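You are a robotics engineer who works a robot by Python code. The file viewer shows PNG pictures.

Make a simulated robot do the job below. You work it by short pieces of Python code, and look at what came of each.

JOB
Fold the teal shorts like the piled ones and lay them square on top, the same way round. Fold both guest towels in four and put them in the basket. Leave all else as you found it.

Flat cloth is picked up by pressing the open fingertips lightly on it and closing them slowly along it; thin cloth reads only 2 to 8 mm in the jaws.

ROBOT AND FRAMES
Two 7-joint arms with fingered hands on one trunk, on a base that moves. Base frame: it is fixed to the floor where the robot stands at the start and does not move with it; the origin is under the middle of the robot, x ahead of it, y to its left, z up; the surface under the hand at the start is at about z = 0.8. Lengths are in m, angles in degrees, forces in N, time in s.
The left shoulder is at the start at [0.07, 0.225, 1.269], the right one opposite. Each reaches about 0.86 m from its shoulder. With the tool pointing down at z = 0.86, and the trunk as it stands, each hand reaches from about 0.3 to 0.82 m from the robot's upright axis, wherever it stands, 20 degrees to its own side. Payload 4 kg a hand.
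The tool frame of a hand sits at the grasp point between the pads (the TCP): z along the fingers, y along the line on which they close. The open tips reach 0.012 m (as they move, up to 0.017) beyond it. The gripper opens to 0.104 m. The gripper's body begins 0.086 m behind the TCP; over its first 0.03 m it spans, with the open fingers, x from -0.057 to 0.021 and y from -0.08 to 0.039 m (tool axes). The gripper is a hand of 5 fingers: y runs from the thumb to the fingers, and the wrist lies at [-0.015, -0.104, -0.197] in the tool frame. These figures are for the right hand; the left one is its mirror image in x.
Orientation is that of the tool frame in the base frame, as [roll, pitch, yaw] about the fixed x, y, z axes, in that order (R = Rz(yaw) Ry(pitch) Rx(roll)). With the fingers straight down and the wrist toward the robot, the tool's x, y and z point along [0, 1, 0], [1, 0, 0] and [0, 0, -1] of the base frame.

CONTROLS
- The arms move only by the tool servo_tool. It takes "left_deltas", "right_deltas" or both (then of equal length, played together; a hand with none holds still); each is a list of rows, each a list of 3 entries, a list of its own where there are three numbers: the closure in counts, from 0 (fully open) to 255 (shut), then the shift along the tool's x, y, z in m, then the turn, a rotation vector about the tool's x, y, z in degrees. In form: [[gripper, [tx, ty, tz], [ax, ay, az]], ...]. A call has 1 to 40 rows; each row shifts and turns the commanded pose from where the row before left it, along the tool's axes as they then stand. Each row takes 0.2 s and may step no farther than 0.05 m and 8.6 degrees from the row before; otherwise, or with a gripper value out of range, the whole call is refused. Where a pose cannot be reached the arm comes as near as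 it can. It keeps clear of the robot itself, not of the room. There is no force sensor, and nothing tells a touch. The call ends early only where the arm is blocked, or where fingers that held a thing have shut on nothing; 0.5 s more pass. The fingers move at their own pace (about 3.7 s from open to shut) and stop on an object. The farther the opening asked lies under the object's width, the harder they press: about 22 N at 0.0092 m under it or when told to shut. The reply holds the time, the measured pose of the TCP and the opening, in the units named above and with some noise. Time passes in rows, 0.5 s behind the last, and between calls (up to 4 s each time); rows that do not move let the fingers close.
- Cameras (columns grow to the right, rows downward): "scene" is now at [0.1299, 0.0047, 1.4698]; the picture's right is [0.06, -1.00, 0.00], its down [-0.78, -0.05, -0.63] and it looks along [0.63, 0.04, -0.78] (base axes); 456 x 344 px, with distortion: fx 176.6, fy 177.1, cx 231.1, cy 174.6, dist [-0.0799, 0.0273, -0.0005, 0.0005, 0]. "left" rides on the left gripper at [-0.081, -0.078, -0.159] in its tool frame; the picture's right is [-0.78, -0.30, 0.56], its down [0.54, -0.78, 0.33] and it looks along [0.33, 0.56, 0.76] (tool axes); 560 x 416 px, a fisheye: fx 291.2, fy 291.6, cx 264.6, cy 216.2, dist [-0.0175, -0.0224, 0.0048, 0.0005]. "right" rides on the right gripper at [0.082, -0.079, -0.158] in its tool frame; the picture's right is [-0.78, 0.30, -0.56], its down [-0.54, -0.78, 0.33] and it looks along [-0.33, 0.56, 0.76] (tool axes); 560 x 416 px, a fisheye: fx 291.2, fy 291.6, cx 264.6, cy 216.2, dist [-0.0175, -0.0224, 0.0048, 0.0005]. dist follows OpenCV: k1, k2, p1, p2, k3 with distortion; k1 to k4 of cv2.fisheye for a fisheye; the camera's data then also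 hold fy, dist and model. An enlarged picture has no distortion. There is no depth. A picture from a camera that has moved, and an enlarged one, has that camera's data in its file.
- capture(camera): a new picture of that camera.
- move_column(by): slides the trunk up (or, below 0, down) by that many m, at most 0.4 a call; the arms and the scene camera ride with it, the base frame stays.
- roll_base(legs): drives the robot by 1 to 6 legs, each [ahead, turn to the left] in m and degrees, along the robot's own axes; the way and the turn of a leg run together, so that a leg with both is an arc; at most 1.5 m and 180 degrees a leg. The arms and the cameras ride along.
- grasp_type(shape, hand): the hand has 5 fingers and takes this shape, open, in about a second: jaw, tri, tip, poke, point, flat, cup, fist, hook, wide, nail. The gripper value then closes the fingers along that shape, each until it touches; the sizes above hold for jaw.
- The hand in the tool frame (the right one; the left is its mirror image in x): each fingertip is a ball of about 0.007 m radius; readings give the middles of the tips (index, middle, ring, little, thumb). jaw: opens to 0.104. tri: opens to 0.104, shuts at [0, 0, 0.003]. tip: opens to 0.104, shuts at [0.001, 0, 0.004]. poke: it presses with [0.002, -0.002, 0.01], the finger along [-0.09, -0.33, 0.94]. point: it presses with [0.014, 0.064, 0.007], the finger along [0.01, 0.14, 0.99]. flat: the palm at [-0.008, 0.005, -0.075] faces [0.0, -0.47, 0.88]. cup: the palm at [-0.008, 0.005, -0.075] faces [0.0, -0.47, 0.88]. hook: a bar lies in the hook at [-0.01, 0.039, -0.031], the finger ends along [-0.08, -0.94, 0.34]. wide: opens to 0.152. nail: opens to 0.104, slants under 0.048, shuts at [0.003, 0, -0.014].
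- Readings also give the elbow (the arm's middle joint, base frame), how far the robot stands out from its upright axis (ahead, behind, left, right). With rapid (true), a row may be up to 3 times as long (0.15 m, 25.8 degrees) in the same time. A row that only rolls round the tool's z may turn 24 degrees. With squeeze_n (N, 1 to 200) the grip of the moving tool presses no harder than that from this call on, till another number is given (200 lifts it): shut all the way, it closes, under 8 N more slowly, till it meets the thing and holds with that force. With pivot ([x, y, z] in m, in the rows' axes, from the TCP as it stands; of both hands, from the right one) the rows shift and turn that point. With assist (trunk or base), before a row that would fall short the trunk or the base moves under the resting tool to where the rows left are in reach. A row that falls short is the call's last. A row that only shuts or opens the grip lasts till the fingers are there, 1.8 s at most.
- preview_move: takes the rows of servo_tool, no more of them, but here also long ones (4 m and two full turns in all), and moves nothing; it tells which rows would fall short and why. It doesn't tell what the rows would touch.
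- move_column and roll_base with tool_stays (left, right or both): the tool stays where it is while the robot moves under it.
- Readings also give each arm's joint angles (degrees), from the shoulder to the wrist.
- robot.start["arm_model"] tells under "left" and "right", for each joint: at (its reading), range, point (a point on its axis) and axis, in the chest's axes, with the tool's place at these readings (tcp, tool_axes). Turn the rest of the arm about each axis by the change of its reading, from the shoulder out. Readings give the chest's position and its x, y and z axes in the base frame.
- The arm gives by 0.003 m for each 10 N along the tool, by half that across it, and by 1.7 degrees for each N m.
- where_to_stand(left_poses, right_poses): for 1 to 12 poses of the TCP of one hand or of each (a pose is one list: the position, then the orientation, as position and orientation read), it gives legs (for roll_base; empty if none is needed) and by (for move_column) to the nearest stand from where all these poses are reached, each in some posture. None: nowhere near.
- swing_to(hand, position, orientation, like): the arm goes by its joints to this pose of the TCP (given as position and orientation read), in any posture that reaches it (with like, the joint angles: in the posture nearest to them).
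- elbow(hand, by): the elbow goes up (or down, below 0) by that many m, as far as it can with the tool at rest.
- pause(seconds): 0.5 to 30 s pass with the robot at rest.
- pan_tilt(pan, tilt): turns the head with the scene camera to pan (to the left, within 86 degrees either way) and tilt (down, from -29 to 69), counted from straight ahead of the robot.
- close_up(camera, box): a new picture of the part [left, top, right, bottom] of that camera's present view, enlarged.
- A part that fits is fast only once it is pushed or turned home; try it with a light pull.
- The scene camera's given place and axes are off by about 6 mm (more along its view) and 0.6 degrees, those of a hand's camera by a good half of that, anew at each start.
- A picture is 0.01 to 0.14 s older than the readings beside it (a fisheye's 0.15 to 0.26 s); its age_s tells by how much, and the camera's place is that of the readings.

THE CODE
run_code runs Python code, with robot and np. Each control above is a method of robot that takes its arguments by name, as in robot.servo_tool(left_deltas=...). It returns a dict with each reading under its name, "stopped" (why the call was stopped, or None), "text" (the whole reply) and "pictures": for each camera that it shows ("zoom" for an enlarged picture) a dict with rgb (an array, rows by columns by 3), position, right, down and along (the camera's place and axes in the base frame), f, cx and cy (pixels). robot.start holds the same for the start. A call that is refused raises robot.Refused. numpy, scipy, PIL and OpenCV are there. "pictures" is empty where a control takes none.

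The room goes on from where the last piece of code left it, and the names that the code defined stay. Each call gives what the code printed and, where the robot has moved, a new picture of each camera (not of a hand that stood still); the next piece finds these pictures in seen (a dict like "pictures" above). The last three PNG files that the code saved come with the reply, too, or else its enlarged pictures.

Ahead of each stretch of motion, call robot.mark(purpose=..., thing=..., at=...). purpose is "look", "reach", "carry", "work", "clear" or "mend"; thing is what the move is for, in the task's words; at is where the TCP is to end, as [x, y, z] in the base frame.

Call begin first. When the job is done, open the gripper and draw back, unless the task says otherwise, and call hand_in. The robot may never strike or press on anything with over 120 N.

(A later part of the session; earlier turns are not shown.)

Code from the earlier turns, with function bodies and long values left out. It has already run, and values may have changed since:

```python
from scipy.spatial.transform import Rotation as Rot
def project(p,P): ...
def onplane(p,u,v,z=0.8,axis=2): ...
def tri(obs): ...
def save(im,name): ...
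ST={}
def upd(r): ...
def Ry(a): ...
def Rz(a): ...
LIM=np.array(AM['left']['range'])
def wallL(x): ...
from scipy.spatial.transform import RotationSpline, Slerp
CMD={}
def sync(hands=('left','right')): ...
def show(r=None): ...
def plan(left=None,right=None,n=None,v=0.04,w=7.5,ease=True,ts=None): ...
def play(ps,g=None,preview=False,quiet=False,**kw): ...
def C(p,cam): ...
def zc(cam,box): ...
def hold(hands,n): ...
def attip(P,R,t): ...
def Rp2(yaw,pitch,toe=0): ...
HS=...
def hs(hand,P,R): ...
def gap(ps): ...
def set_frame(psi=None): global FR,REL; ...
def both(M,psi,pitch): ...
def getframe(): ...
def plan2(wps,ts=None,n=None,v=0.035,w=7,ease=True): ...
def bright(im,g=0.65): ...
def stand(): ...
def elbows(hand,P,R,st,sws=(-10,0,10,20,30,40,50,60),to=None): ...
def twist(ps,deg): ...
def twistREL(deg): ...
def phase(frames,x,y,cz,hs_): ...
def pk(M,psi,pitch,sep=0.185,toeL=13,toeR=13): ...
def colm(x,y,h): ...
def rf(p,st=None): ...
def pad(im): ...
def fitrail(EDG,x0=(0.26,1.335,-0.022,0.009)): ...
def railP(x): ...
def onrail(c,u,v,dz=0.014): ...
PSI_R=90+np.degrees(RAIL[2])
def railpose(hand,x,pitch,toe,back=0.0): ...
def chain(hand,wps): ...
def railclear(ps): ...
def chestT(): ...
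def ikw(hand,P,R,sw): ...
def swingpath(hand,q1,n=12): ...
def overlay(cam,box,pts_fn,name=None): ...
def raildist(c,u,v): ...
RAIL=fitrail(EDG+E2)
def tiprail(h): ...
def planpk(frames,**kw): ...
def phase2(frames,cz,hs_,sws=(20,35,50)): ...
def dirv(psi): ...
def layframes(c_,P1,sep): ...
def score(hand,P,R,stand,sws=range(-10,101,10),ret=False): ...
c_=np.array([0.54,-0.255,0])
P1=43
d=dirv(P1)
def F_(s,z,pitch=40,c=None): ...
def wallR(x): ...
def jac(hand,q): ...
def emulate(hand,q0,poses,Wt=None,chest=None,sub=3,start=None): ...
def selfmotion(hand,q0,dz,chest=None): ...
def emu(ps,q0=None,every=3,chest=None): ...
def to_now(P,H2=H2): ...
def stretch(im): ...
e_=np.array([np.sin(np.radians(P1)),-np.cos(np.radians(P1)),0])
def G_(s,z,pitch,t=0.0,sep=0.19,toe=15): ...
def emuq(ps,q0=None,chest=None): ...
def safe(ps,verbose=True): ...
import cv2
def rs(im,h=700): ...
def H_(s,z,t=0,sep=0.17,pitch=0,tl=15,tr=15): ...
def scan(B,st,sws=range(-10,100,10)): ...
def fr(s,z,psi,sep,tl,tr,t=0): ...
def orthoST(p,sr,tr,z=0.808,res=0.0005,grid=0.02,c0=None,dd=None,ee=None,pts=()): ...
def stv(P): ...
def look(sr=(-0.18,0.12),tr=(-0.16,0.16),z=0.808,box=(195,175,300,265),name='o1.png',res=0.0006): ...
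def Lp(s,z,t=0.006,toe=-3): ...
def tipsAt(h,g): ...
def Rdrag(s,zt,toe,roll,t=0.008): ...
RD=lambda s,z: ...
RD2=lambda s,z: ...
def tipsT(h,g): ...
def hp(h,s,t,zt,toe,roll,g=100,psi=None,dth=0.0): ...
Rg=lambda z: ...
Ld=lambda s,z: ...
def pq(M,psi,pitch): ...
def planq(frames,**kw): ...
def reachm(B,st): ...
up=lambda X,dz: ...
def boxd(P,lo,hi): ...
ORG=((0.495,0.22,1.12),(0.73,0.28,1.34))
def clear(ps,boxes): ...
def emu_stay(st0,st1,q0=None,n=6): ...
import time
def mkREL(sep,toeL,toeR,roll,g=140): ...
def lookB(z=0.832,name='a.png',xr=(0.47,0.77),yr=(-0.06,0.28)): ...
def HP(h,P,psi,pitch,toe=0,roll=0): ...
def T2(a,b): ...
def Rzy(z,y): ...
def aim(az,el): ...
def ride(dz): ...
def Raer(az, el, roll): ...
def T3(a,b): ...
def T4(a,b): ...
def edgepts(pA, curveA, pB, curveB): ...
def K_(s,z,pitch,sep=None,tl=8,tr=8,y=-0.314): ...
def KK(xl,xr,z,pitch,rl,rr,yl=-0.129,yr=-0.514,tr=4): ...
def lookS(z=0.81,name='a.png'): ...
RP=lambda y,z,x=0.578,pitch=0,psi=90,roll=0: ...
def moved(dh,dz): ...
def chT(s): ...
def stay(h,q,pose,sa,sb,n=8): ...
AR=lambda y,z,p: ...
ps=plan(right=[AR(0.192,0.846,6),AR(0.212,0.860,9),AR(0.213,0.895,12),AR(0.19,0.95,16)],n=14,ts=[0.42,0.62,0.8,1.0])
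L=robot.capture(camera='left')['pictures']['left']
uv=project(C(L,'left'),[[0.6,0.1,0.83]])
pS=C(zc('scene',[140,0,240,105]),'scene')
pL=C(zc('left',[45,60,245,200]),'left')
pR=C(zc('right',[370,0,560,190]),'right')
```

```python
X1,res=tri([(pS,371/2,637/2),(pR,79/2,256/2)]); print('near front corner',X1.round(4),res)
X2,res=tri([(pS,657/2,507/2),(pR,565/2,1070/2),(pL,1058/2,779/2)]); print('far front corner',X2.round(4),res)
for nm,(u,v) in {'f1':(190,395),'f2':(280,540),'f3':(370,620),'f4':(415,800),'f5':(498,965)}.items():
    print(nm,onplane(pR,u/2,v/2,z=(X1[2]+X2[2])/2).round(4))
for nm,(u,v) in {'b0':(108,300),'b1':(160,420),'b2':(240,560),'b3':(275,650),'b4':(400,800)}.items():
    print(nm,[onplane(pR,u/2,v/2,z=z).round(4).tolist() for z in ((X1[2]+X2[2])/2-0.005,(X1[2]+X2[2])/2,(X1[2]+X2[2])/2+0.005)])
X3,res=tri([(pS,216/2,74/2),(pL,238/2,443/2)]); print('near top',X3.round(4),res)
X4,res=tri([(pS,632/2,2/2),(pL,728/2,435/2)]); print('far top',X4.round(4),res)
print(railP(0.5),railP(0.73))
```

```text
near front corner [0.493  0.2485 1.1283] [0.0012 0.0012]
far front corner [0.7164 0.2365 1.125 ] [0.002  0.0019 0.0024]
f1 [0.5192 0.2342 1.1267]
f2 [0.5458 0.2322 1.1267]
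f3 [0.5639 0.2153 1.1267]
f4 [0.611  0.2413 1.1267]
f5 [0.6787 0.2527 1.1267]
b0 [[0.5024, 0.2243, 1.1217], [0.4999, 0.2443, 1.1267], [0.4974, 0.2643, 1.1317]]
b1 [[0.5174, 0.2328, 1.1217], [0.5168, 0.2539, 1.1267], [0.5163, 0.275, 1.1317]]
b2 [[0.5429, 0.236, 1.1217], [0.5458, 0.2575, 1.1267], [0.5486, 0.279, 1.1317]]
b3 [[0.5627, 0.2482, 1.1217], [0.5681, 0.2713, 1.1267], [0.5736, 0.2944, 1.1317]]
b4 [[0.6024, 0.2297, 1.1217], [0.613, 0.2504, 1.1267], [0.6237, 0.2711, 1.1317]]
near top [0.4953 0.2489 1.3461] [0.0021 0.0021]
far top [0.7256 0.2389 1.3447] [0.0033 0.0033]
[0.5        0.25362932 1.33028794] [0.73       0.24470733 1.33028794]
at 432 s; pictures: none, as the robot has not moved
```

```python
print(HS.round(3))
st=(0.0795,-0.3177,50.3,1.433)
for xl,xr,tl,tr_,pit in [(0.527,0.695,22,3,30),(0.527,0.69,22,5,30),(0.525,0.69,20,5,30),(0.525,0.695,18,5,30),(0.525,0.695,16,7,30),(0.525,0.695,16,7,38)]:
    B={'left':railpose('left',xl,pit,tl,-0.004),'right':railpose('right',xr,pit,tr_,-0.004)}
    c,rr=hs('right',*B['right']); W=B['right'][0]+B['right'][1]@[-0.015,-0.104,-0.197]
    print(xl,xr,tl,tr_,pit,'gap',gap({h:[B[h]] for h in B}),'xmax',(c[:,0]+rr).max().round(3),'wrist',W.round(3),reachm(B,st))
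elbows('right',*railpose('right',0.695,30,5,-0.004),st)
elbows('left',*railpose('left',0.525,30,18,-0.004),st)
```

```text
[[-0.015  0.04  -0.02   0.033]
 [-0.017  0.025 -0.08   0.04 ]
 [-0.017 -0.02  -0.115  0.042]
 [-0.015 -0.065 -0.15   0.042]
 [-0.015 -0.104 -0.197  0.047]
 [ 0.    -0.04  -0.02   0.018]
 [ 0.    -0.045 -0.07   0.025]
 [ 0.085 -0.084 -0.165  0.025]
 [ 0.04  -0.08  -0.165  0.012]]
0.527 0.695 22 3 30 gap [-0.005] xmax 0.756 wrist [0.709 0.06  1.446] [(24, 67), (32, 34)]
0.527 0.69 22 5 30 gap [-0.008] xmax 0.755 wrist [0.708 0.06  1.446] [(24, 67), (32, 34)]
0.525 0.69 20 5 30 gap [-0.01] xmax 0.755 wrist [0.708 0.06  1.446] [(23, 67), (32, 34)]
0.525 0.695 18 5 30 gap [-0.01] xmax 0.76 wrist [0.713 0.06  1.446] [(22, 66), (30, 32)]
0.525 0.695 16 7 30 gap [-0.011] xmax 0.764 wrist [0.717 0.061 1.447] [(21, 65), (27, 29)]
0.525 0.695 16 7 38 gap [-0.011] xmax 0.763 wrist [0.716 0.047 1.42 ] [(20, 67), (36, 38)]
-10 [ 76.  -1.  10.  32.  39. -61. -55.] E [ 0.504 -0.158  1.371] 
0 [ 76.   2.  -0.  32.  48. -59. -52.] E [ 0.513 -0.166  1.37 ] 
10 [ 76.   5. -10.  32.  56. -56. -50.] E [ 0.522 -0.174  1.371] 
20 [ 76.   7. -19.  32.  65. -54. -48.] E [ 0.531 -0.182  1.375] 
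30 [ 78.  10. -29.  32.  74. -51. -47.] E [ 0.539 -0.189  1.38 ] 
40 [ 79.  12. -39.  32.  83. -48. -46.] E [ 0.547 -0.196  1.387] 
50 [ 81.  14. -49.  32.  92. -46. -46.] E [ 0.553 -0.201  1.396] 
60 [ 83.  16. -59.  32. 102. -43. -47.] E [ 0.558 -0.206  1.406] 
-10 [ 54. -35.  -1.  66. -64. -71.  27.] E [ 0.245 -0.064  1.292] 
0 [ 55. -30.  -9.  66. -57. -76.  30.] E [ 0.235 -0.039  1.286] 
10 [ 56. -25. -17.  66. -49. -80.  34.] E [ 0.226 -0.013  1.284] 
20 [ 58. -20. -25.  66. -41. -84.  38.] E [0.216 0.013 1.287] 
30 [ 61. -15. -33.  66. -33. -88.  42.] E [0.207 0.038 1.295] 
40 [ 64. -11. -40.  66. -25. -91.  47.] E [0.197 0.06  1.307] 
50 [ 68.  -7. -48.  66. -17. -93.  52.] E [0.189 0.081 1.323] 
60 [ 72.  -4. -56.  66.  -8. -94.  58.] E [0.182 0.099 1.343]
at 432 s; pictures: none, as the robot has not moved
```

```python
def rp2(h,x,pit,toe,roll,back):
    P,R=railpose(h,x,pit,toe,back); sg=1 if h=='right' else -1
    return (P,R@Ry(np.radians(sg*roll)))
for xl,xr,tl,rl,tr_,pit in [(0.527,0.695,16,8,5,30),(0.527,0.695,14,10,5,30),(0.527,0.693,16,10,4,30),(0.527,0.693,18,8,4,30),(0.527,0.693,16,10,4,26),(0.527,0.693,16,10,4,35)]:
    B={'left':rp2('left',xl,pit,tl,rl,-0.004),'right':rp2('right',xr,pit,tr_,0,-0.004)}
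    c,rr=hs('right',*B['right']); W=B['right'][0]+B['right'][1]@[-0.015,-0.104,-0.197]
    print(xl,xr,tl,rl,tr_,pit,'gap',gap({h:[B[h]] for h in B}),'xmax',(c[:,0]+rr).max().round(3),'wrist',W.round(3),reachm(B,st))
B={'left':rp2('left',0.527,30,16,10,-0.004),'right':rp2('right',0.693,30,4,0,-0.004)}
for h in B:
    P,R=B[h]; Tt=np.array([[0.006,0.018,0.004],[-0.011,0.018,0.004],[-0.027,0.019,0],[-0.042,0.021,-0.012],[0,-0.019,0.003]])*([-1,1,1] if h=='left' else 1)
    W=Tt@R.T+P; print(h,[(round(w[0],3),((w-railP(w[0]))[1:]*1000).round(1).tolist()) for w in W])
print(LIM)
elbows('left',*B['left'],st)
```

```text
0.527 0.695 16 8 5 30 gap [0.006] xmax 0.76 wrist [0.713 0.06  1.446] [(26, 72), (30, 32)]
0.527 0.695 14 10 5 30 gap [0.009] xmax 0.76 wrist [0.713 0.06  1.446] [(26, 73), (30, 32)]
0.527 0.693 16 10 4 30 gap [0.009] xmax 0.756 wrist [0.709 0.06  1.446] [(27, 73), (32, 34)]
0.527 0.693 18 8 4 30 gap [0.006] xmax 0.756 wrist [0.709 0.06  1.446] [(27, 72), (32, 34)]
0.527 0.693 16 10 4 26 gap [0.009] xmax 0.757 wrist [0.71  0.069 1.459] [(28, 72), (26, 28)]
0.527 0.693 16 10 4 35 gap [0.009] xmax 0.756 wrist [0.709 0.051 1.429] [(26, 75), (37, 39)]
left [(np.float64(0.539), [16.9, 1.8]), (np.float64(0.523), [22.3, 1.5]), (np.float64(0.508), [26.4, 5.3]), (np.float64(0.492), [27.4, 16.5]), (np.float64(0.522), [-12.5, -15.2])]
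right [(np.float64(0.686), [19.2, 1.8]), (np.float64(0.703), [20.3, 2.4]), (np.float64(0.719), [20.2, 7.0]), (np.float64(0.734), [17.0, 18.9]), (np.float64(0.694), [-12.9, -15.5])]
[[ -66.  170.]
 [ -23.  147.]
 [-147.  147.]
 [   2.  144.]
 [-164.  164.]
 [-115.  115.]
 [-172.  172.]]
-10 [ 51. -33.  -2.  74. -55. -69.  28.] E [ 0.235 -0.061  1.275] 
0 [ 52. -27. -10.  74. -48. -74.  32.] E [ 0.224 -0.033  1.268] 
10 [ 53. -22. -18.  74. -41. -78.  37.] E [ 0.212 -0.005  1.266] 
20 [ 56. -16. -25.  74. -34. -82.  42.] E [0.2   0.023 1.27 ] 
30 [ 58. -11. -33.  74. -27. -85.  47.] E [0.189 0.05  1.279] 
40 [ 62.  -6. -40.  74. -19. -87.  53.] E [0.178 0.075 1.293] 
50 [ 66.  -2. -48.  74. -12. -89.  59.] E [0.168 0.097 1.311] 
60 [ 71.   1. -56.  74.  -4. -90.  65.] E [0.159 0.116 1.333]
at 432 s; pictures: none, as the robot has not moved
```

```python
OL=lambda back,pit=30: rp2('left',0.527,pit,15,10,back)
OR_=lambda back,pit=30: rp2('right',0.693,pit,4,0,back)
DZ=1.435-1.2251
def sh(p,v): return (p[0]+np.array(v),p[1])
preL=sh(OL(0.05),(-0.012,-0.10,-DZ+0.005)); preR=sh(OR_(0.05),(-0.005,-0.10,-DZ+0.005))
midR=((CMD['right'][0]+preR[0])/2+[0.01,-0.025,0],Slerp([0,1],Rot.from_matrix([CMD['right'][1],preR[1]]))(0.5).as_matrix())
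midL=((CMD['left'][0]+preL[0])/2+[-0.02,-0.008,0],Slerp([0,1],Rot.from_matrix([CMD['left'][1],preL[1]]))(0.5).as_matrix())
ps=plan(left=[midL,preL],right=[midR,preR],v=0.035)
print(len(ps['left']),safe(ps),gap(ps),clear(ps,[ORG]))
q=emu(ps)
# after column
CM=dict(CMD)
for h,p in (('left',preL),('right',preR)): CMD[h]=sh(p,(0,0,DZ))
ps2=plan(left=[OL(0.05),OL(-0.004)],right=[OR_(0.05),OR_(-0.004)],n=10)
q2=emu(ps2,q0=q,chest=chT((0.0795,-0.3177,50.3,1.435)))
CMD.update(CM)
```

```text
left elbow clearance to centre 0.175 end [0.19  0.102 1.164] [  78.   -4.  -64.   87.    2. -112.   73.]
right elbow clearance to centre 0.148 end [ 0.607 -0.326  1.146] [ 70.  36. -41.  74.  81. -55. -21.]
12 True [0.097 0.106 0.116 0.127 0.137 0.145 0.136 0.108 0.079 0.053 0.03  0.014] {'left': array([0.095, 0.09 , 0.084, 0.078, 0.07 , 0.061, 0.052, 0.044, 0.037,
       0.033, 0.032, 0.03 ]), 'right': array([0.045, 0.04 , 0.038, 0.04 , 0.044, 0.035, 0.031, 0.034, 0.037,
       0.039, 0.04 , 0.041])}
left end q [  78.   -4.  -64.   87.    2. -112.   73.] elbow end [0.19  0.102 1.164] y range 0.102 0.187 zmin 1.099 limit margin 3.0
right end q [ 70.  36. -41.  74.  81. -55. -21.] elbow end [ 0.607 -0.326  1.146] y range -0.332 -0.277 zmin 1.079 limit margin 47.0
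left end q [ 75.   4. -64.  73.   2. -90.  71.] elbow end [0.154 0.129 1.357] y range 0.105 0.129 zmin 1.357 limit margin 5.0
right end q [ 79.  13. -42.  34.  83. -47. -43.] elbow end [ 0.549 -0.2    1.386] y range -0.315 -0.2 zmin 1.359 limit margin 32.0
at 432 s; pictures: scene
```

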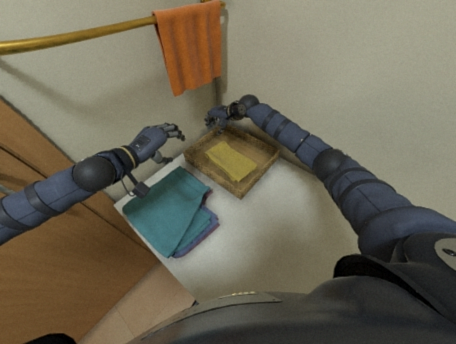

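```python
preL=sh(rp2('left',0.50,30,35,8,0.05),(0,-0.085,-DZ+0.005)); preR=sh(OR_(0.05),(-0.005,-0.09,-DZ+0.005))
midR=((CMD['right'][0]+preR[0])/2+[0.01,-0.025,0],Slerp([0,1],Rot.from_matrix([CMD['right'][1],preR[1]]))(0.5).as_matrix())
midL=((CMD['left'][0]+preL[0])/2+[0,-0.005,0],Slerp([0,1],Rot.from_matrix([CMD['left'][1],preL[1]]))(0.5).as_matrix())
ps=plan(left=[midL,preL],right=[midR,preR],v=0.035)
print(len(ps['left']),safe(ps),gap(ps),clear(ps,[ORG]))
q=emu(ps)
CM=dict(CMD)
for h,p in (('left',preL),('right',preR)): CMD[h]=sh(p,(0,0,DZ))
ps2=plan(left=[OL(0.05),OL(-0.004)],right=[OR_(0.05),OR_(-0.004)],n=10)
chH=chT((0.0795,-0.3177,50.3,1.435))
q2=emu(ps2,q0=q,chest=chH); print(gap(ps2))
ORGc=((0.495,0.21,0.9),(0.73,0.28,1.6)); print(clear({h:[CMD[h]] for h in CMD},[ORGc]))
CMD.update(CM)
```

```text
left elbow clearance to centre 0.166 end [0.15  0.144 1.194] [  83.    6.  -68.   93.   20. -102.   61.]
right elbow clearance to centre 0.15 end [ 0.605 -0.317  1.148] [ 71.  35. -41.  72.  81. -54. -22.]
9 True [0.098 0.109 0.122 0.134 0.138 0.129 0.1   0.075 0.058] {'left': array([0.09 , 0.078, 0.065, 0.052, 0.041, 0.03 , 0.023, 0.018, 0.015]), 'right': array([0.043, 0.037, 0.038, 0.038, 0.026, 0.026, 0.029, 0.03 , 0.031])}
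left end q [  83.    6.  -68.   93.   20. -102.   61.] elbow end [0.149 0.144 1.194] y range 0.144 0.194 zmin 1.122 limit margin 13.0
right end q [ 71.  35. -41.  72.  81. -54. -22.] elbow end [ 0.605 -0.317  1.148] y range -0.325 -0.28 zmin 1.08 limit margin 48.0
left end q [ 79.   5. -70.  73.   8. -90.  75.] elbow end [0.15  0.137 1.376] y range 0.133 0.142 zmin 1.376 limit margin 14.0
right end q [ 79.  13. -41.  34.  83. -47. -43.] elbow end [ 0.549 -0.2    1.386] y range -0.306 -0.2 zmin 1.361 limit margin 32.0
[0.053 0.046 0.038 0.03  0.022 0.014 0.01  0.01  0.008 0.007]
{'left': array([0.005]), 'right': array([0.021])}
at 432 s; pictures: scene
```

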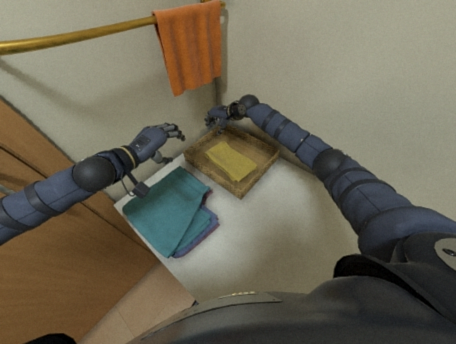

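```python
robot.mark(purpose='reach',thing='orange guest towel',at=OL(-0.004)[0].round(3).tolist())
r=play(ps,g={'right':np.linspace(170,115,10)[1:]},quiet=True)
if not r['stopped']:
    r=upd(robot.move_column(by=round(1.435-ST['chest position'][2],3))); print(r['text'][:300]); sync(); show(r)
```

```text
time_s: 436.9
left_position: [0.4994, 0.1445, 1.3778]
left_orientation: [155.5, -9.5, 143.5]
left_grip_width: 0.0569
left_shape: jaw
left_fingertips: [[-0.0056, 0.0344, 0.0042], [0.0104, 0.0362, 0.0043], [0.0285, 0.0356, -0.0004], [0.0425, 0.038, -0.0123], [0.0002, -0.0371, 0.0037]]
left_joint angle
left [0.4994 0.1445 1.3778] [155.5, -9.5, 143.5] w 0.0569 g 115 err mm [0. 0. 0.] q [83.3, 6.3, -68.0, 93.0, 19.7, -102.3, 61.3] elb [0.149, 0.144, 1.404]
right [0.6879 0.1316 1.3787] [150.0, 2.1, -178.4] w 0.0561 g 115 err mm [0. 0. 0.] q [71.1, 34.9, -41.5, 72.3, 80.8, -54.2, -21.5] elb [0.605, -0.318, 1.359]
base [0.0803, -0.3173, 50.3] chest [0.0801, -0.3174, 1.4348] t 436.9
at 437 s; pictures: scene, right, left
```

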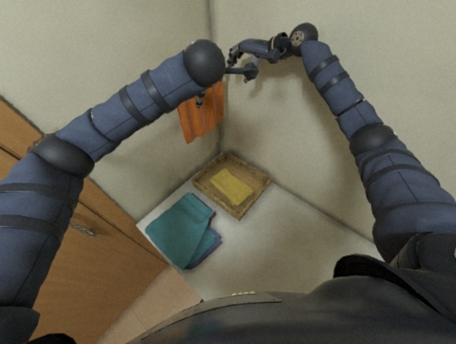

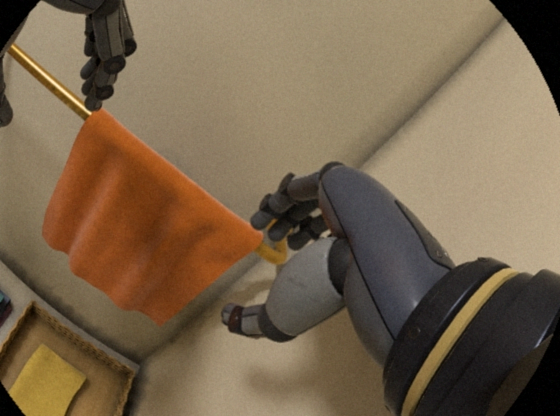

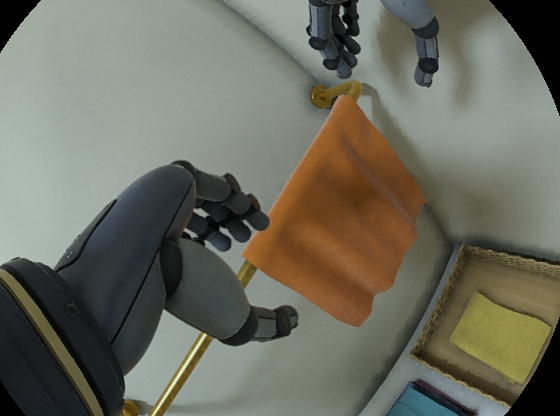

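```python
zl=C(zc('left',[220,60,420,300]),'left'); zr=C(zc('right',[50,80,310,290]),'right')
def ov(p,pts,sc=2):
    im=cv2.resize(stretch(p['rgb']),None,fx=sc,fy=sc,interpolation=cv2.INTER_CUBIC)
    for u,v in project(p,pts): cv2.circle(im,(int((u+0.5)*sc),int((v+0.5)*sc)),3,(0,0,255),-1)
    return im
pts=[railP(x) for x in np.arange(0.40,0.761,0.02)]
save(ov(zl,pts),'a.png'); save(ov(zr,pts),'b.png')
```

```text
at 437 s; pictures: a.png, b.png
```

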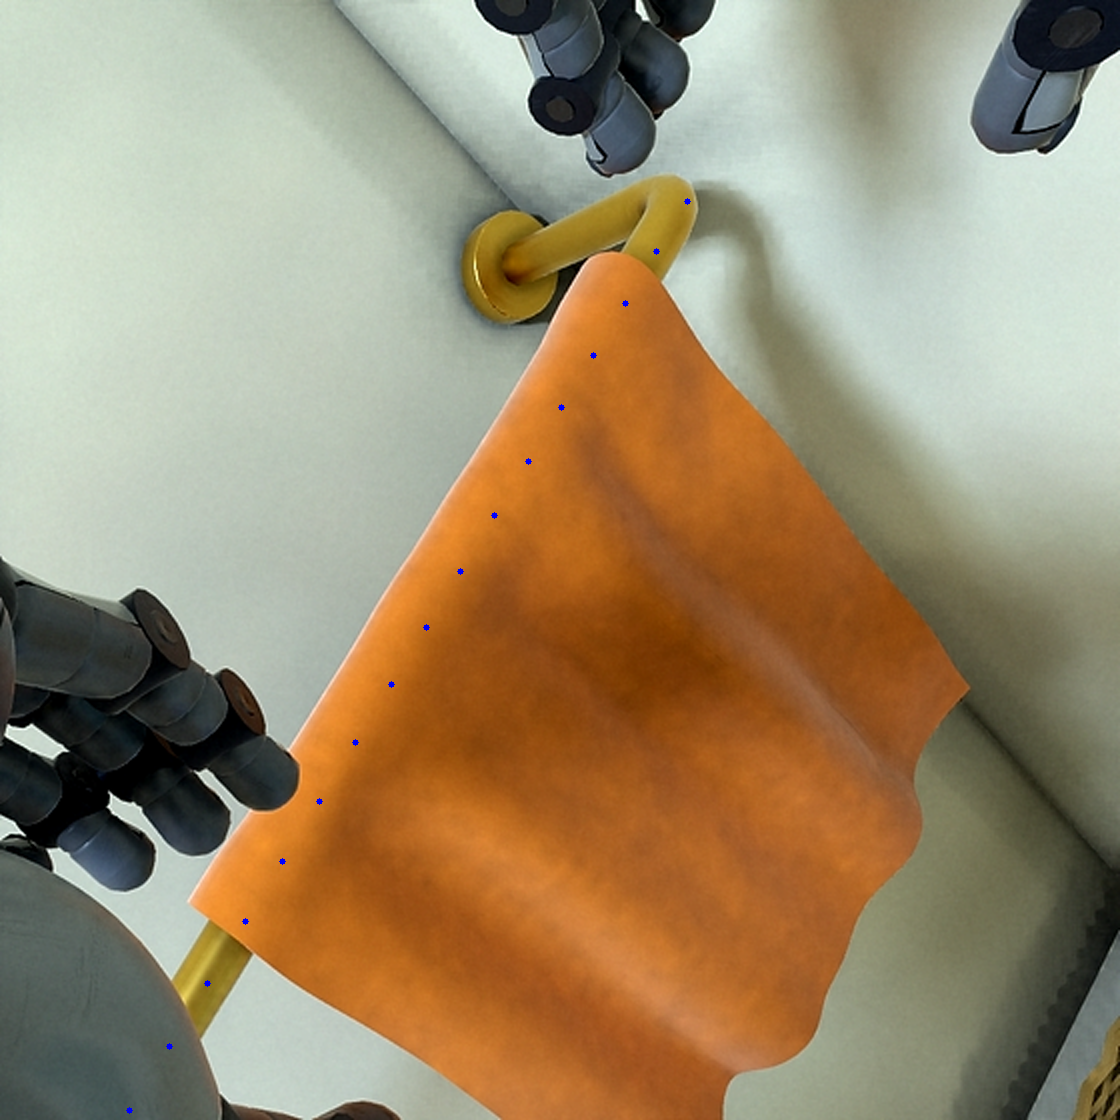

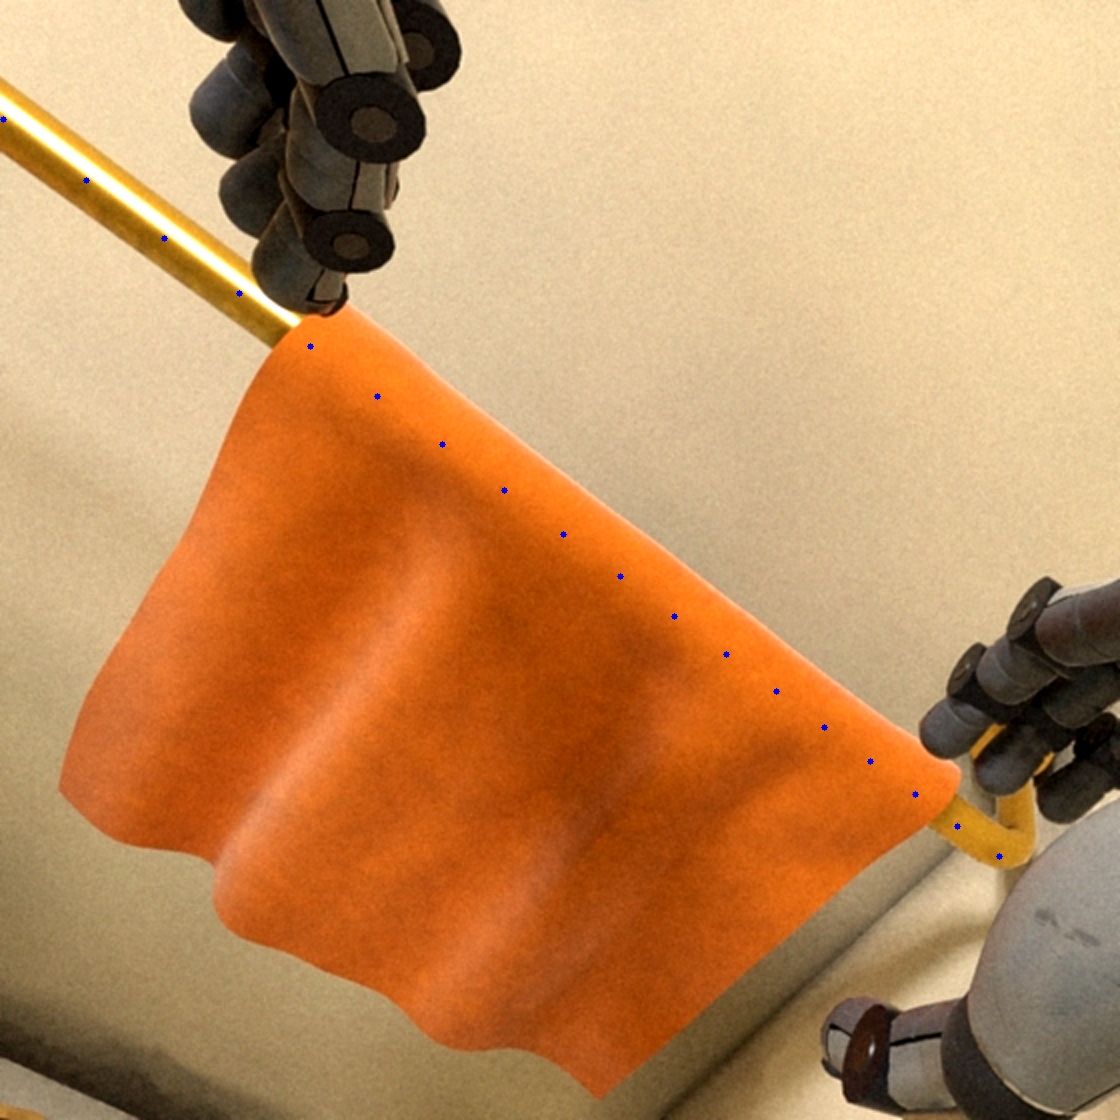

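```python
OL=lambda back,pit=30: sh(rp2('left',0.529,pit,15,10,back),(0,0.0012,0))
OR_=lambda back,pit=30: sh(rp2('right',0.695,pit,4,0,back),(0,0.0012,0))
ps=plan(left=[sh(OL(0.05),(-0.002,-0.005,0)),OL(-0.004)],right=[sh(OR_(0.05),(0,-0.005,0)),OR_(-0.004)],n=12,ts=[0.55,1])
if safe(ps):
    r=play(ps); print(tiprail('left'),tiprail('right'))
```

```text
left elbow clearance to centre 0.213 end [0.152 0.138 1.376] [ 79.   5. -70.  73.   8. -90.  75.]
right elbow clearance to centre 0.151 end [ 0.548 -0.197  1.389] [ 79.  12. -42.  32.  84. -47. -45.]
left [0.529  0.2557 1.3277] [151.0, 1.4, 160.3] w 0.0569 g 115 err mm [-0.1 -0.   0.9] q [78.4, 5.2, -69.2, 73.1, 7.6, -90.0, 75.2] elb [0.152, 0.137, 1.3749]
right [0.6945 0.2493 1.3281] [150.0, 1.9, -178.2] w 0.0561 g 115 err mm [-0.6  0.   1.3] q [79.2, 11.8, -40.2, 32.4, 83.1, -47.5, -45.0] elb [0.546, -0.196, 1.389]
base [0.0803, -0.3173, 50.3] chest [0.0798, -0.3176, 1.4351] t 439.9
[[32.3, 10.5], [38.6, 10.9], [41.4, 14.3], [42.2, 25.5], [-26.2, -23.8]] [[34.6, 12.7], [36.1, 11.8], [35.9, 17.6], [32.8, 29.0], [-28.1, -23.7]]
at 440 s; pictures: scene, right, left
```

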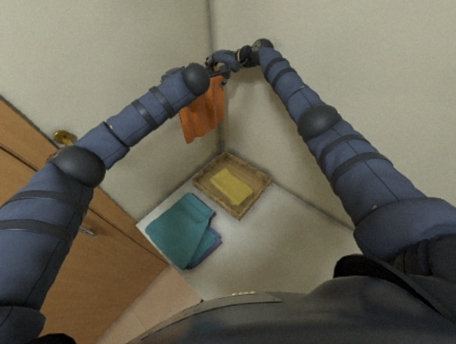

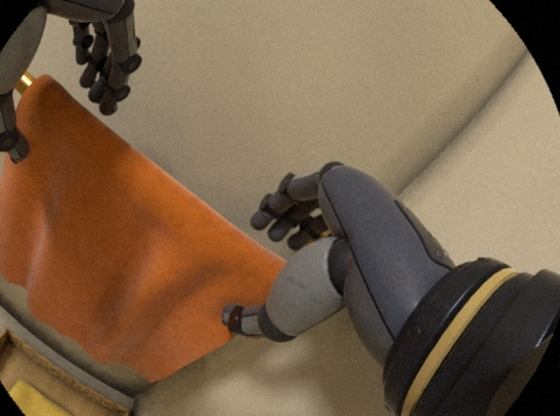

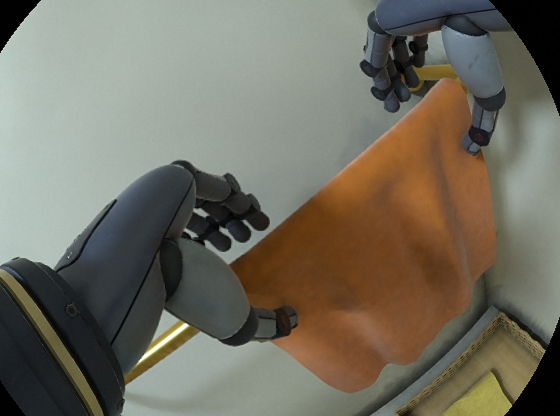

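```python
robot.mark(purpose='work',thing='orange guest towel',at=OL(0.03)[0].round(3).tolist())
r=play(hold(('left','right'),1),g={'left':255,'right':255},squeeze_n=9)
print(tiprail('left'),tiprail('right'))
if not r['stopped']:
    ps=plan(left=[OL(0.03)],right=[OR_(0.03)],n=18,ease=False)
    r=play(ps); print(tiprail('left'),tiprail('right'))
```

```text
left [0.5288 0.2564 1.3282] [151.0, 1.6, 160.3] w 0.01 g 255 err mm [-0.3  0.7  1.4] q [78.4, 5.3, -69.2, 73.2, 7.6, -90.0, 75.2] elb [0.152, 0.137, 1.376]
right [0.694  0.2502 1.3285] [150.0, 2.1, -178.2] w 0.0104 g 255 err mm [-1.1  0.9  1.7] q [79.3, 11.7, -40.2, 32.2, 83.2, -47.6, -45.2] elb [0.546, -0.196, 1.39]
base [0.0803, -0.3173, 50.3] chest [0.0794, -0.3168, 1.4351] t 442.9
[[18.4, 2.0], [18.4, -1.3], [17.8, -1.5], [16.0, 9.3], [-11.4, -15.2]] [[17.3, -0.3], [18.3, 1.2], [16.5, 4.4], [6.3, 13.2], [-9.5, -13.6]]
left [0.5281 0.2382 1.3579] [151.1, 1.4, 160.3] w 0.0054 g 255 err mm [-0.4 -0.5  1.6] q [80.5, 4.0, -67.5, 75.0, 8.5, -94.0, 73.5] elb [0.158, 0.134, 1.388]
right [0.6933 0.2325 1.358 ] [150.0, 2.0, -178.3] w 0.006 g 255 err mm [-1.2  0.2  1.7] q [79.1, 15.8, -41.0, 40.9, 80.7, -50.2, -37.7] elb [0.56, -0.214, 1.3889]
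base [0.0803, -0.3173, 50.3] chest [0.0797, -0.3176, 1.4351] t 447.8
[[-7.2, 28.2], [-3.9, 26.5], [-4.6, 27.8], [-4.1, 38.9], [-22.5, 21.1]] [[-5.2, 27.8], [-4.5, 29.4], [-8.3, 30.9], [-12.2, 42.4], [-21.5, 20.7]]
at 448 s; pictures: scene, right, left
```

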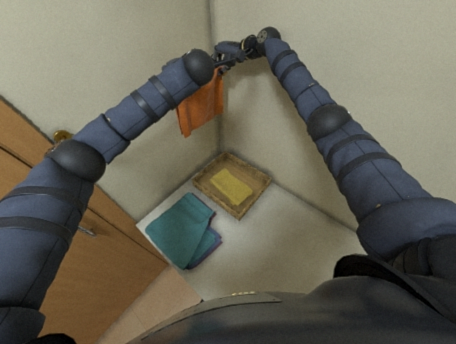

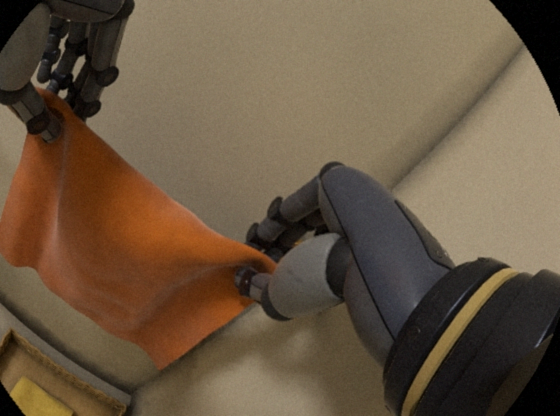

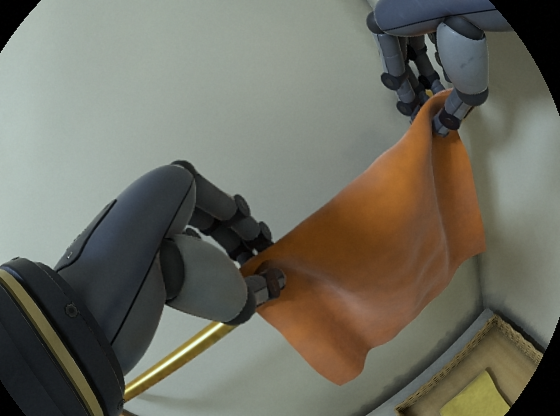

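```python
def OP(M,psi,pitch,sep=0.168,L=(12,7),R=(12,7)):
    F=Rz(np.radians(psi)); M=np.array(M,float)
    return {'left':HP('left',M+F@[0,sep/2,0],psi,pitch,*L),'right':HP('right',M+F@[0,-sep/2,0],psi,pitch,*R)}
def planO(Bs,**kw): return plan(left=[b['left'] for b in Bs],right=[b['right'] for b in Bs],**kw)
def endof(ps): return {h:ps[h][-1] for h in ps}
def rot_pose(B,dh,dz,o=(0.0798,-0.3176)):
    Rr=Rz(np.radians(dh)); o=np.array([o[0],o[1],0]); return {h:(Rr@(P-o)+o+[0,0,dz],Rr@R) for h,(P,R) in B.items()}
print(gap({h:[v] for h,v in OP((0.5,0,1),40,10).items()}))
def OS(s,z,pitch,t=0.0,**k): return OP(c_+s*d+t*e_+[0,0,z],P1,pitch,**k)
CM=dict(CMD)
def sim(cz=1.333,p0=20,s0=-0.115,verbose=True):
    CMD.update(CM)
    start=OS(s0,1.012,p0); pre=rot_pose(start,27.6,1.435-cz)
    Bs=[OP((0.605,0.215,1.45),86,42,0.167,(15,10),(4,0)),OP((0.565,0.135,1.50),76,52,0.168,(14,9),(8,3)),OP((0.50,0.0,1.40),70,45),pre]
    ps=planO(Bs); print('n',len(ps['left']),'gap',gap(ps).min(),'xmax',max((hs('right',*p)[0][:,0]+HS[:,3]).max() for p in ps['right']).round(3))
    q=emu(ps); CMD.update(start); ch=chT((0.0798,-0.3176,22.7,cz))
    lay=planO([OS(s0+0.038,0.98,p0*0.8),OS(s0+0.093,0.935,p0*0.55),OS(s0+0.153,0.88,p0*0.3),OS(s0+0.21,0.83,0)],n=16)
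    q2=emu(lay,q0=q,chest=ch); CMD.update(CM); return ps,lay
for p0 in (10,25): 
    print('p0',p0); ps,lay=sim(p0=p0)
```

```text
[0.027]
p0 10
n 29 gap 0.007 xmax 0.757
left end q [  90.  -16. -120.  122.   47. -105.  154.] elbow end [0.235 0.051 1.422] y range 0.051 0.154 zmin 1.394 limit margin 0.0
right end q [  3.  87. -37. 136.  36. -25.  41.] elbow end [ 0.56  -0.607  1.409] y range -0.611 -0.217 zmin 1.327 limit margin 3.0
left end q [  79.    1. -138.   85.   31.  -55.  137.] elbow end [0.356 0.037 1.257] y range -0.056 0.037 zmin 1.257 limit margin 8.0
right end q [ 34.  34. -55.  76.  58. -40.  -3.] elbow end [ 0.452 -0.594  1.107] y range -0.793 -0.594 zmin 1.107 limit margin 9.0
p0 25
n 28 gap 0.007 xmax 0.757
left end q [  88.  -27. -127.  118.   47. -117.  159.] elbow end [ 0.261 -0.004  1.412] y range -0.004 0.154 zmin 1.394 limit margin -4.0
right end q [-45.  66.   8. 136.  38. -17.  15.] elbow end [ 0.48  -0.662  1.33 ] y range -0.663 -0.217 zmin 1.327 limit margin 2.0
left end q [  85.   -6. -149.   85.   35.  -49.  148.] elbow end [ 0.375 -0.002  1.289] y range -0.113 -0.002 zmin 1.289 limit margin -2.0
right end q [ 28.  30. -43.  76.  54. -46.  -9.] elbow end [ 0.431 -0.583  1.084] y range -0.805 -0.583 zmin 1.084 limit margin 9.0
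at 448 s; pictures: none, as the robot has not moved
```

```python
def chk(ps,q0,ch):
    o=emuq(ps,q0=q0,chest=ch); m=99; cl=9; q={}
    for h,(Q,E) in o.items():
        m=min(m,(Q-LIM[:,0]).min(),(LIM[:,1]-Q).min()); q[h]=Q[-1]
        cl=min(cl,(E[:,1]-wallR(E[:,0])).min(),(wallL(E[:,0])-E[:,1]).min(),(0.755-E[:,0]).min())
    return q,m,cl
def OS2(c,psi,s,z,pitch,**k):
    dd=np.array([np.cos(np.radians(psi)),np.sin(np.radians(psi)),0]); return OP(np.array([c[0],c[1],0])+s*dd+[0,0,z],psi,pitch,**k)
t0=time.time()
for hd in (15,22.7,30):
  for cz in (1.38,1.435):
    for psi in (25,35,43):
      for p0 in (0,15):
        c=(0.555,-0.255); s0=-0.11
        st=(0.0798,-0.3176,hd,cz)
        print(hd,cz,psi,p0,'start',reachm(OS2(c,psi,s0,1.012,p0),st),'end',reachm(OS2(c,psi,s0+0.21,0.83,0),st))
print(time.time()-t0)
```

```text
15 1.38 25 0 start [(14, 129), (10, 133)] end [(41, 70), (51, 64)]
15 1.38 25 15 start [(14, 129), (7, 136)] end [(41, 70), (51, 64)]
15 1.38 35 0 start [(18, 125), (16, 127)] end [(43, 75), (47, 56)]
15 1.38 35 15 start [(20, 123), (13, 130)] end [(43, 75), (47, 56)]
15 1.38 43 0 start [(14, 121), (22, 121)] end [(43, 79), (43, 49)]
15 1.38 43 15 start [(20, 117), (19, 124)] end [(43, 79), (43, 49)]
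15 1.435 25 0 start [(21, 122), (17, 126)] end [(35, 56), (44, 48)]
15 1.435 25 15 start [(22, 121), (16, 127)] end [(35, 56), (44, 48)]
15 1.435 35 0 start [(24, 119), (23, 120)] end [(37, 62), (36, 38)]
15 1.435 35 15 start [(27, 116), (21, 122)] end [(37, 62), (36, 38)]
15 1.435 43 0 start [(22, 114), (28, 115)] end [(38, 66), (24, 26)]
15 1.435 43 15 start [(23, 110), (27, 116)] end [(38, 66), (24, 26)]
22.7 1.38 25 0 start [(19, 124), (5, 138)] end [(31, 62), (61, 72)]
22.7 1.38 25 15 start [(18, 125), (4, 139)] end [(31, 62), (61, 72)]
22.7 1.38 35 0 start [(18, 121), (11, 132)] end [(33, 67), (58, 65)]
22.7 1.38 35 15 start [(23, 120), (10, 133)] end [(33, 67), (58, 65)]
22.7 1.38 43 0 start [(15, 117), (17, 126)] end [(34, 71), (55, 60)]
22.7 1.38 43 15 start [(18, 114), (15, 128)] end [(34, 71), (55, 60)]
22.7 1.435 25 0 start [(25, 118), (13, 130)] end [(25, 45), (55, 58)]
22.7 1.435 25 15 start [(26, 117), (13, 130)] end [(25, 45), (55, 58)]
22.7 1.435 35 0 start [(26, 114), (18, 125)] end [(28, 53), (48, 50)]
22.7 1.435 35 15 start [(28, 112), (18, 125)] end [(28, 53), (48, 50)]
22.7 1.435 43 0 start [(21, 110), (24, 119)] end [(29, 57), (41, 43)]
22.7 1.435 43 15 start [(23, 106), (23, 120)] end [(29, 57), (41, 43)]
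30 1.38 25 0 start [(23, 120), (2, 141)] end [(21, 52), (65, 78)]
30 1.38 25 15 start [(22, 121), (1, 142)] end [(21, 52), (65, 78)]
30 1.38 35 0 start [(19, 117), (8, 135)] end [(24, 59), (67, 72)]
30 1.38 35 15 start [(23, 116), (7, 136)] end [(24, 59), (67, 72)]
30 1.38 43 0 start [(14, 113), (13, 130)] end [(25, 63), (64, 68)]
30 1.38 43 15 start [(18, 110), (13, 130)] end [(25, 63), (64, 68)]
30 1.435 25 0 start [(30, 113), (10, 133)] end [(13, 31), (63, 65)]
30 1.435 25 15 start [(29, 114), (11, 132)] end [(13, 31), (63, 65)]
30 1.435 35 0 start [(26, 110), (15, 128)] end [(17, 42), (57, 59)]
30 1.435 35 15 start [(28, 109), (16, 127)] end [(17, 42), (57, 59)]
30 1.435 43 0 start [(20, 106), (20, 123)] end [(19, 48), (51, 53)]
30 1.435 43 15 start [(22, 103), (21, 122)] end [(19, 48), (51, 53)]
0.15234041213989258
at 448 s; pictures: none, as the robot has not moved
```

```python
def sim(hd=22.7,cz=1.435,psi=43,c=(0.555,-0.255),p0=10,s0=-0.11,zs=1.03,tuck=(0,0),mid=((0.50,0.0,1.36),68,38),v=True):
    CMD.update(CM); dh=50.3-hd
    start=OS2(c,psi,s0-0.01,zs,p0); pre=rot_pose(start,dh,1.435-cz)
    Bs=[OP((0.605,0.215,1.45),86,42,0.167,(15,10),(4,0)),OP((0.57,0.135,1.495),74,50,0.168,(14,9),(8,3)),OP(*mid),pre]
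    ps=planO(Bs); chH=chT((0.0798,-0.3176,50.3,1.435))
    q,m1,c1=chk(ps,None,chH); ch=chT((0.0798,-0.3176,hd,cz)); Es={}
    for h,dz in zip(('left','right'),tuck):
        if dz: q[h],E=selfmotion(h,q[h],dz,chest=chH)
    CMD.update(start)
    lay=planO([OS2(c,psi,s0+0.038,0.98,p0*0.8),OS2(c,psi,s0+0.093,0.935,p0*0.55),OS2(c,psi,s0+0.153,0.88,p0*0.3),OS2(c,psi,s0+0.21,0.83,0)],n=16)
    q2,m2,c2=chk({h:[start[h]]+lay[h] for h in lay},q,ch); CMD.update(CM)
    if v: print(hd,cz,psi,c,p0,tuck,'| carry',round(m1),round(c1,3),{h:q[h].round(0).tolist() for h in q},'| lay',round(m2),round(c2,3),{h:q2[h].round(0).tolist() for h in q2})
    return ps,lay
for kw in [dict(),dict(psi=38),dict(psi=38,tuck=(0,-0.05)),dict(psi=38,tuck=(-0.05,-0.05)),dict(psi=38,p0=0),dict(hd=28,psi=43),dict(hd=28,psi=43,tuck=(-0.05,-0.05))]:
    sim(**kw)
```

```text
22.7 1.435 43 (0.555, -0.255) 10 (0, 0) | carry 0 0.14 {'left': [74.0, -13.0, -127.0, 111.0, 31.0, -104.0, 148.0], 'right': [-2.0, 76.0, -40.0, 124.0, 31.0, -21.0, 32.0]} | lay 10 0.048 {'left': [62.0, -3.0, -137.0, 58.0, 27.0, -44.0, 132.0], 'right': [38.0, 22.0, -64.0, 44.0, 84.0, -26.0, -33.0]}
22.7 1.435 38 (0.555, -0.255) 10 (0, 0) | carry 0 0.14 {'left': [73.0, -9.0, -127.0, 115.0, 25.0, -102.0, 143.0], 'right': [-9.0, 73.0, -35.0, 128.0, 18.0, -26.0, 45.0]} | lay 12 0.045 {'left': [61.0, -3.0, -135.0, 55.0, 25.0, -40.0, 126.0], 'right': [39.0, 26.0, -69.0, 48.0, 78.0, -22.0, -18.0]}
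22.7 1.435 38 (0.555, -0.255) 10 (0, -0.05) | carry 0 0.14 {'left': [73.0, -9.0, -127.0, 115.0, 25.0, -102.0, 143.0], 'right': [-23.0, 62.0, -14.0, 128.0, 34.0, -32.0, 20.0]} | lay 12 0.048 {'left': [61.0, -3.0, -135.0, 55.0, 25.0, -40.0, 126.0], 'right': [31.0, 21.0, -45.0, 48.0, 64.0, -31.0, -25.0]}
22.7 1.435 38 (0.555, -0.255) 10 (-0.05, -0.05) | carry 0 0.14 {'left': [64.0, -2.0, -120.0, 115.0, 15.0, -106.0, 131.0], 'right': [-23.0, 62.0, -14.0, 128.0, 34.0, -32.0, 20.0]} | lay 9 0.048 {'left': [57.0, 1.0, -123.0, 55.0, 20.0, -42.0, 117.0], 'right': [31.0, 21.0, -45.0, 48.0, 64.0, -31.0, -25.0]}
22.7 1.435 38 (0.555, -0.255) 0 (0, 0) | carry 0 0.14 {'left': [70.0, -0.0, -119.0, 116.0, 27.0, -95.0, 134.0], 'right': [3.0, 72.0, -41.0, 127.0, 39.0, -38.0, 32.0]} | lay 17 0.058 {'left': [58.0, -0.0, -127.0, 55.0, 22.0, -42.0, 120.0], 'right': [34.0, 24.0, -57.0, 48.0, 71.0, -26.0, -21.0]}
28 1.435 43 (0.555, -0.255) 10 (0, 0) | carry 0 0.14 {'left': [72.0, -16.0, -126.0, 109.0, 29.0, -102.0, 143.0], 'right': [-2.0, 85.0, -48.0, 126.0, -5.0, -16.0, 74.0]} | lay 3 0.068 {'left': [59.0, -8.0, -135.0, 51.0, 28.0, -42.0, 124.0], 'right': [66.0, 23.0, -144.0, 51.0, 75.0, 13.0, 44.0]}
28 1.435 43 (0.555, -0.255) 10 (-0.05, -0.05) | carry 0 0.14 {'left': [62.0, -10.0, -119.0, 109.0, 18.0, -107.0, 131.0], 'right': [-36.0, 73.0, -7.0, 126.0, 33.0, -20.0, 28.0]} | lay 8 0.052 {'left': [55.0, -5.0, -123.0, 51.0, 22.0, -44.0, 116.0], 'right': [30.0, 28.0, -50.0, 51.0, 73.0, -29.0, -28.0]}
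at 448 s; pictures: none, as the robot has not moved
```

```python
for kw in [dict(tuck=(0,-0.10)),dict(tuck=(0,-0.14)),dict(tuck=(0,-0.18)),dict(tuck=(0,-0.12),p0=0),dict(hd=26,tuck=(0,-0.12),p0=0),dict(hd=26,tuck=(0,-0.12),p0=0,c=(0.56,-0.245))]:
    sim(**kw)
ps,lay=sim(p0=0,v=False)
o=emuq(ps)
for i in range(0,len(ps['left']),2): print(i,o['left'][0][i].round(0),o['right'][0][i].round(0),o['right'][1][i].round(2))
```

```text
22.7 1.435 43 (0.555, -0.255) 10 (0, -0.1) | carry 0 0.14 {'left': [74.0, -13.0, -127.0, 111.0, 31.0, -104.0, 148.0], 'right': [-24.0, 52.0, -5.0, 124.0, 53.0, -40.0, -7.0]} | lay 10 0.068 {'left': [62.0, -3.0, -137.0, 58.0, 27.0, -44.0, 132.0], 'right': [29.0, 15.0, -31.0, 44.0, 60.0, -38.0, -40.0]}
22.7 1.435 43 (0.555, -0.255) 10 (0, -0.14) | carry 0 0.14 {'left': [74.0, -13.0, -127.0, 111.0, 31.0, -104.0, 148.0], 'right': [-24.0, 40.0, 2.0, 124.0, 55.0, -50.0, -17.0]} | lay 10 0.098 {'left': [62.0, -3.0, -137.0, 58.0, 27.0, -44.0, 132.0], 'right': [28.0, 12.0, -23.0, 44.0, 54.0, -40.0, -43.0]}
22.7 1.435 43 (0.555, -0.255) 10 (0, -0.18) | carry 0 0.14 {'left': [74.0, -13.0, -127.0, 111.0, 31.0, -104.0, 148.0], 'right': [-23.0, 27.0, 9.0, 124.0, 54.0, -61.0, -27.0]} | lay 10 0.148 {'left': [62.0, -3.0, -137.0, 58.0, 27.0, -44.0, 132.0], 'right': [27.0, 8.0, -12.0, 44.0, 47.0, -44.0, -47.0]}
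22.7 1.435 43 (0.555, -0.255) 0 (0, -0.12) | carry 0 0.14 {'left': [71.0, -5.0, -119.0, 113.0, 31.0, -97.0, 140.0], 'right': [-15.0, 45.0, -4.0, 123.0, 53.0, -60.0, -6.0]} | lay 18 0.099 {'left': [59.0, -0.0, -129.0, 58.0, 23.0, -46.0, 126.0], 'right': [28.0, 13.0, -25.0, 44.0, 56.0, -39.0, -42.0]}
26 1.435 43 (0.555, -0.255) 0 (0, -0.12) | carry 0 0.14 {'left': [70.0, -7.0, -119.0, 112.0, 30.0, -96.0, 137.0], 'right': [-22.0, 51.0, -1.0, 125.0, 54.0, -54.0, -2.0]} | lay 16 0.085 {'left': [58.0, -4.0, -128.0, 54.0, 24.0, -44.0, 122.0], 'right': [25.0, 17.0, -27.0, 48.0, 58.0, -39.0, -38.0]}
26 1.435 43 (0.56, -0.245) 0 (0, -0.12) | carry 0 0.14 {'left': [70.0, -4.0, -118.0, 112.0, 29.0, -96.0, 135.0], 'right': [-19.0, 48.0, -3.0, 124.0, 52.0, -57.0, -3.0]} | lay 19 0.097 {'left': [57.0, -3.0, -127.0, 53.0, 24.0, -43.0, 120.0], 'right': [27.0, 16.0, -26.0, 45.0, 57.0, -38.0, -39.0]}
0 [ 82.   4. -68.  75.   8. -94.  73.] [ 79.  16. -41.  42.  81. -50. -37.] [ 0.56 -0.22  1.39]
2 [ 84.   4. -68.  77.   7. -95.  71.] [ 79.  19. -40.  48.  80. -48. -33.] [ 0.57 -0.23  1.39]
4 [ 87.   4. -69.  79.   6. -97.  69.] [ 78.  22. -39.  55.  79. -46. -28.] [ 0.58 -0.24  1.39]
6 [ 89.   6. -69.  86.   5. -98.  68.] [ 76.  27. -38.  68.  73. -44. -18.] [ 0.59 -0.27  1.38]
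8 [  90.    9.  -69.   98.    5. -100.   66.] [ 71.  36. -37.  87.  64. -44.  -1.] [ 0.61 -0.33  1.36]
10 [  89.    9.  -69.  106.    7. -107.   67.] [ 66.  43. -34. 101.  59. -47.   9.] [ 0.61 -0.37  1.35]
12 [ 100.   11.  -84.  115.   23. -111.   88.] [ 58.  52. -31. 113.  59. -49.  16.] [ 0.61 -0.43  1.34]
14 [ 101.    8.  -93.  121.   29. -115.  102.] [ 46.  61. -28. 124.  58. -46.  21.] [ 0.6  -0.49  1.33]
16 [ 103.    4.  -99.  124.   37. -114.  116.] [ 35.  69. -26. 130.  57. -42.  25.] [ 0.59 -0.54  1.34]
18 [  99.    0. -102.  125.   40. -115.  125.] [ 26.  76. -26. 134.  57. -38.  28.] [ 0.58 -0.57  1.36]
20 [  93.   -2. -105.  125.   40. -115.  130.] [ 19.  81. -28. 135.  54. -34.  30.] [ 0.57 -0.59  1.38]
22 [  87.   -4. -109.  124.   38. -113.  134.] [ 13.  83. -31. 135.  51. -32.  31.] [ 0.57 -0.6   1.39]
24 [  82.   -5. -112.  122.   36. -110.  137.] [ 10.  82. -35. 133.  49. -32.  29.] [ 0.56 -0.6   1.38]
26 [  77.   -5. -115.  119.   34. -105.  139.] [  8.  79. -38. 130.  49. -33.  26.] [ 0.56 -0.59  1.36]
28 [  74.   -5. -118.  116.   32. -101.  140.] [  8.  75. -41. 127.  49. -35.  22.] [ 0.56 -0.59  1.34]
30 [  71.   -4. -119.  113.   31.  -97.  140.] [  8.  72. -43. 123.  50. -36.  20.] [ 0.55 -0.58  1.33]
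at 448 s; pictures: none, as the robot has not moved
```

```python
CO=(0.557,-0.25)
start=OS2(CO,43,-0.12,1.035,0); pre=rot_pose(start,27.6,0)
print({h:pre[h][0].round(3) for h in pre})
for Bs in ([OP((0.605,0.218,1.44),85,38,0.167,(15,10),(4,0)),OP((0.58,0.135,1.48),70,40,0.168,(14,9),(8,3)),OP((0.525,0.02,1.32),63,20),pre],
           [OP((0.605,0.218,1.44),85,38,0.167,(15,10),(4,0)),OP((0.585,0.135,1.47),68,38,0.168,(14,9),(8,3)),OP((0.535,0.02,1.28),62,14),pre]):
    ps=planO(Bs,v=0.04); o=emuq(ps)
    print(len(ps['left']),gap(ps).min(),'xmax',max((hs('right',*p)[0][:,0]+HS[:,3]).max() for p in ps['right']).round(3),o['left'][0][:,5].round(0),o['right'][0][:,3].round(0),o['left'][0][-1].round(0),o['right'][0][-1].round(0))
print(safe(ps))
```

```text
{'left': array([ 0.352, -0.122,  1.035]), 'right': array([ 0.511, -0.178,  1.035])}
27 0.007 xmax 0.756 [ -94.  -95.  -95.  -96.  -96.  -96.  -97.  -97. -100. -103. -105. -107.
 -108. -108. -110. -112. -113. -113. -114. -114. -113. -113. -112. -111.
 -110. -109. -108.] [ 42.  45.  49.  54.  59.  68.  78.  87.  94.  98. 103. 107. 111. 115.
 118. 121. 123. 125. 126. 127. 128. 128. 127. 126. 125. 124. 124.] [  38.    6.  -92.  114.    0. -108.  104.] [ 18.  74. -54. 124.  49. -34.  24.]
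28 0.007 xmax 0.756 [ -94.  -95.  -95.  -96.  -96.  -95.  -95.  -95.  -96.  -99. -101. -102.
 -103. -103. -103. -104. -105. -106. -107. -108. -108. -109. -109. -109.
 -109. -108. -108. -108.] [ 42.  45.  48.  53.  58.  66.  75.  84.  92.  96.  99. 102. 105. 108.
 110. 113. 115. 118. 120. 121. 123. 124. 124. 124. 124. 124. 124. 124.] [  38.    6.  -92.  114.   -0. -108.  103.] [ 18.  74. -54. 124.  49. -34.  24.]
left elbow clearance to centre 0.201 end [0.07  0.045 1.173] [  38.    6.  -92.  114.   -0. -108.  103.]
right elbow clearance to centre 0.135 end [ 0.565 -0.575  1.338] [ 18.  74. -54. 124.  49. -34.  24.]
True
at 448 s; pictures: scene
```

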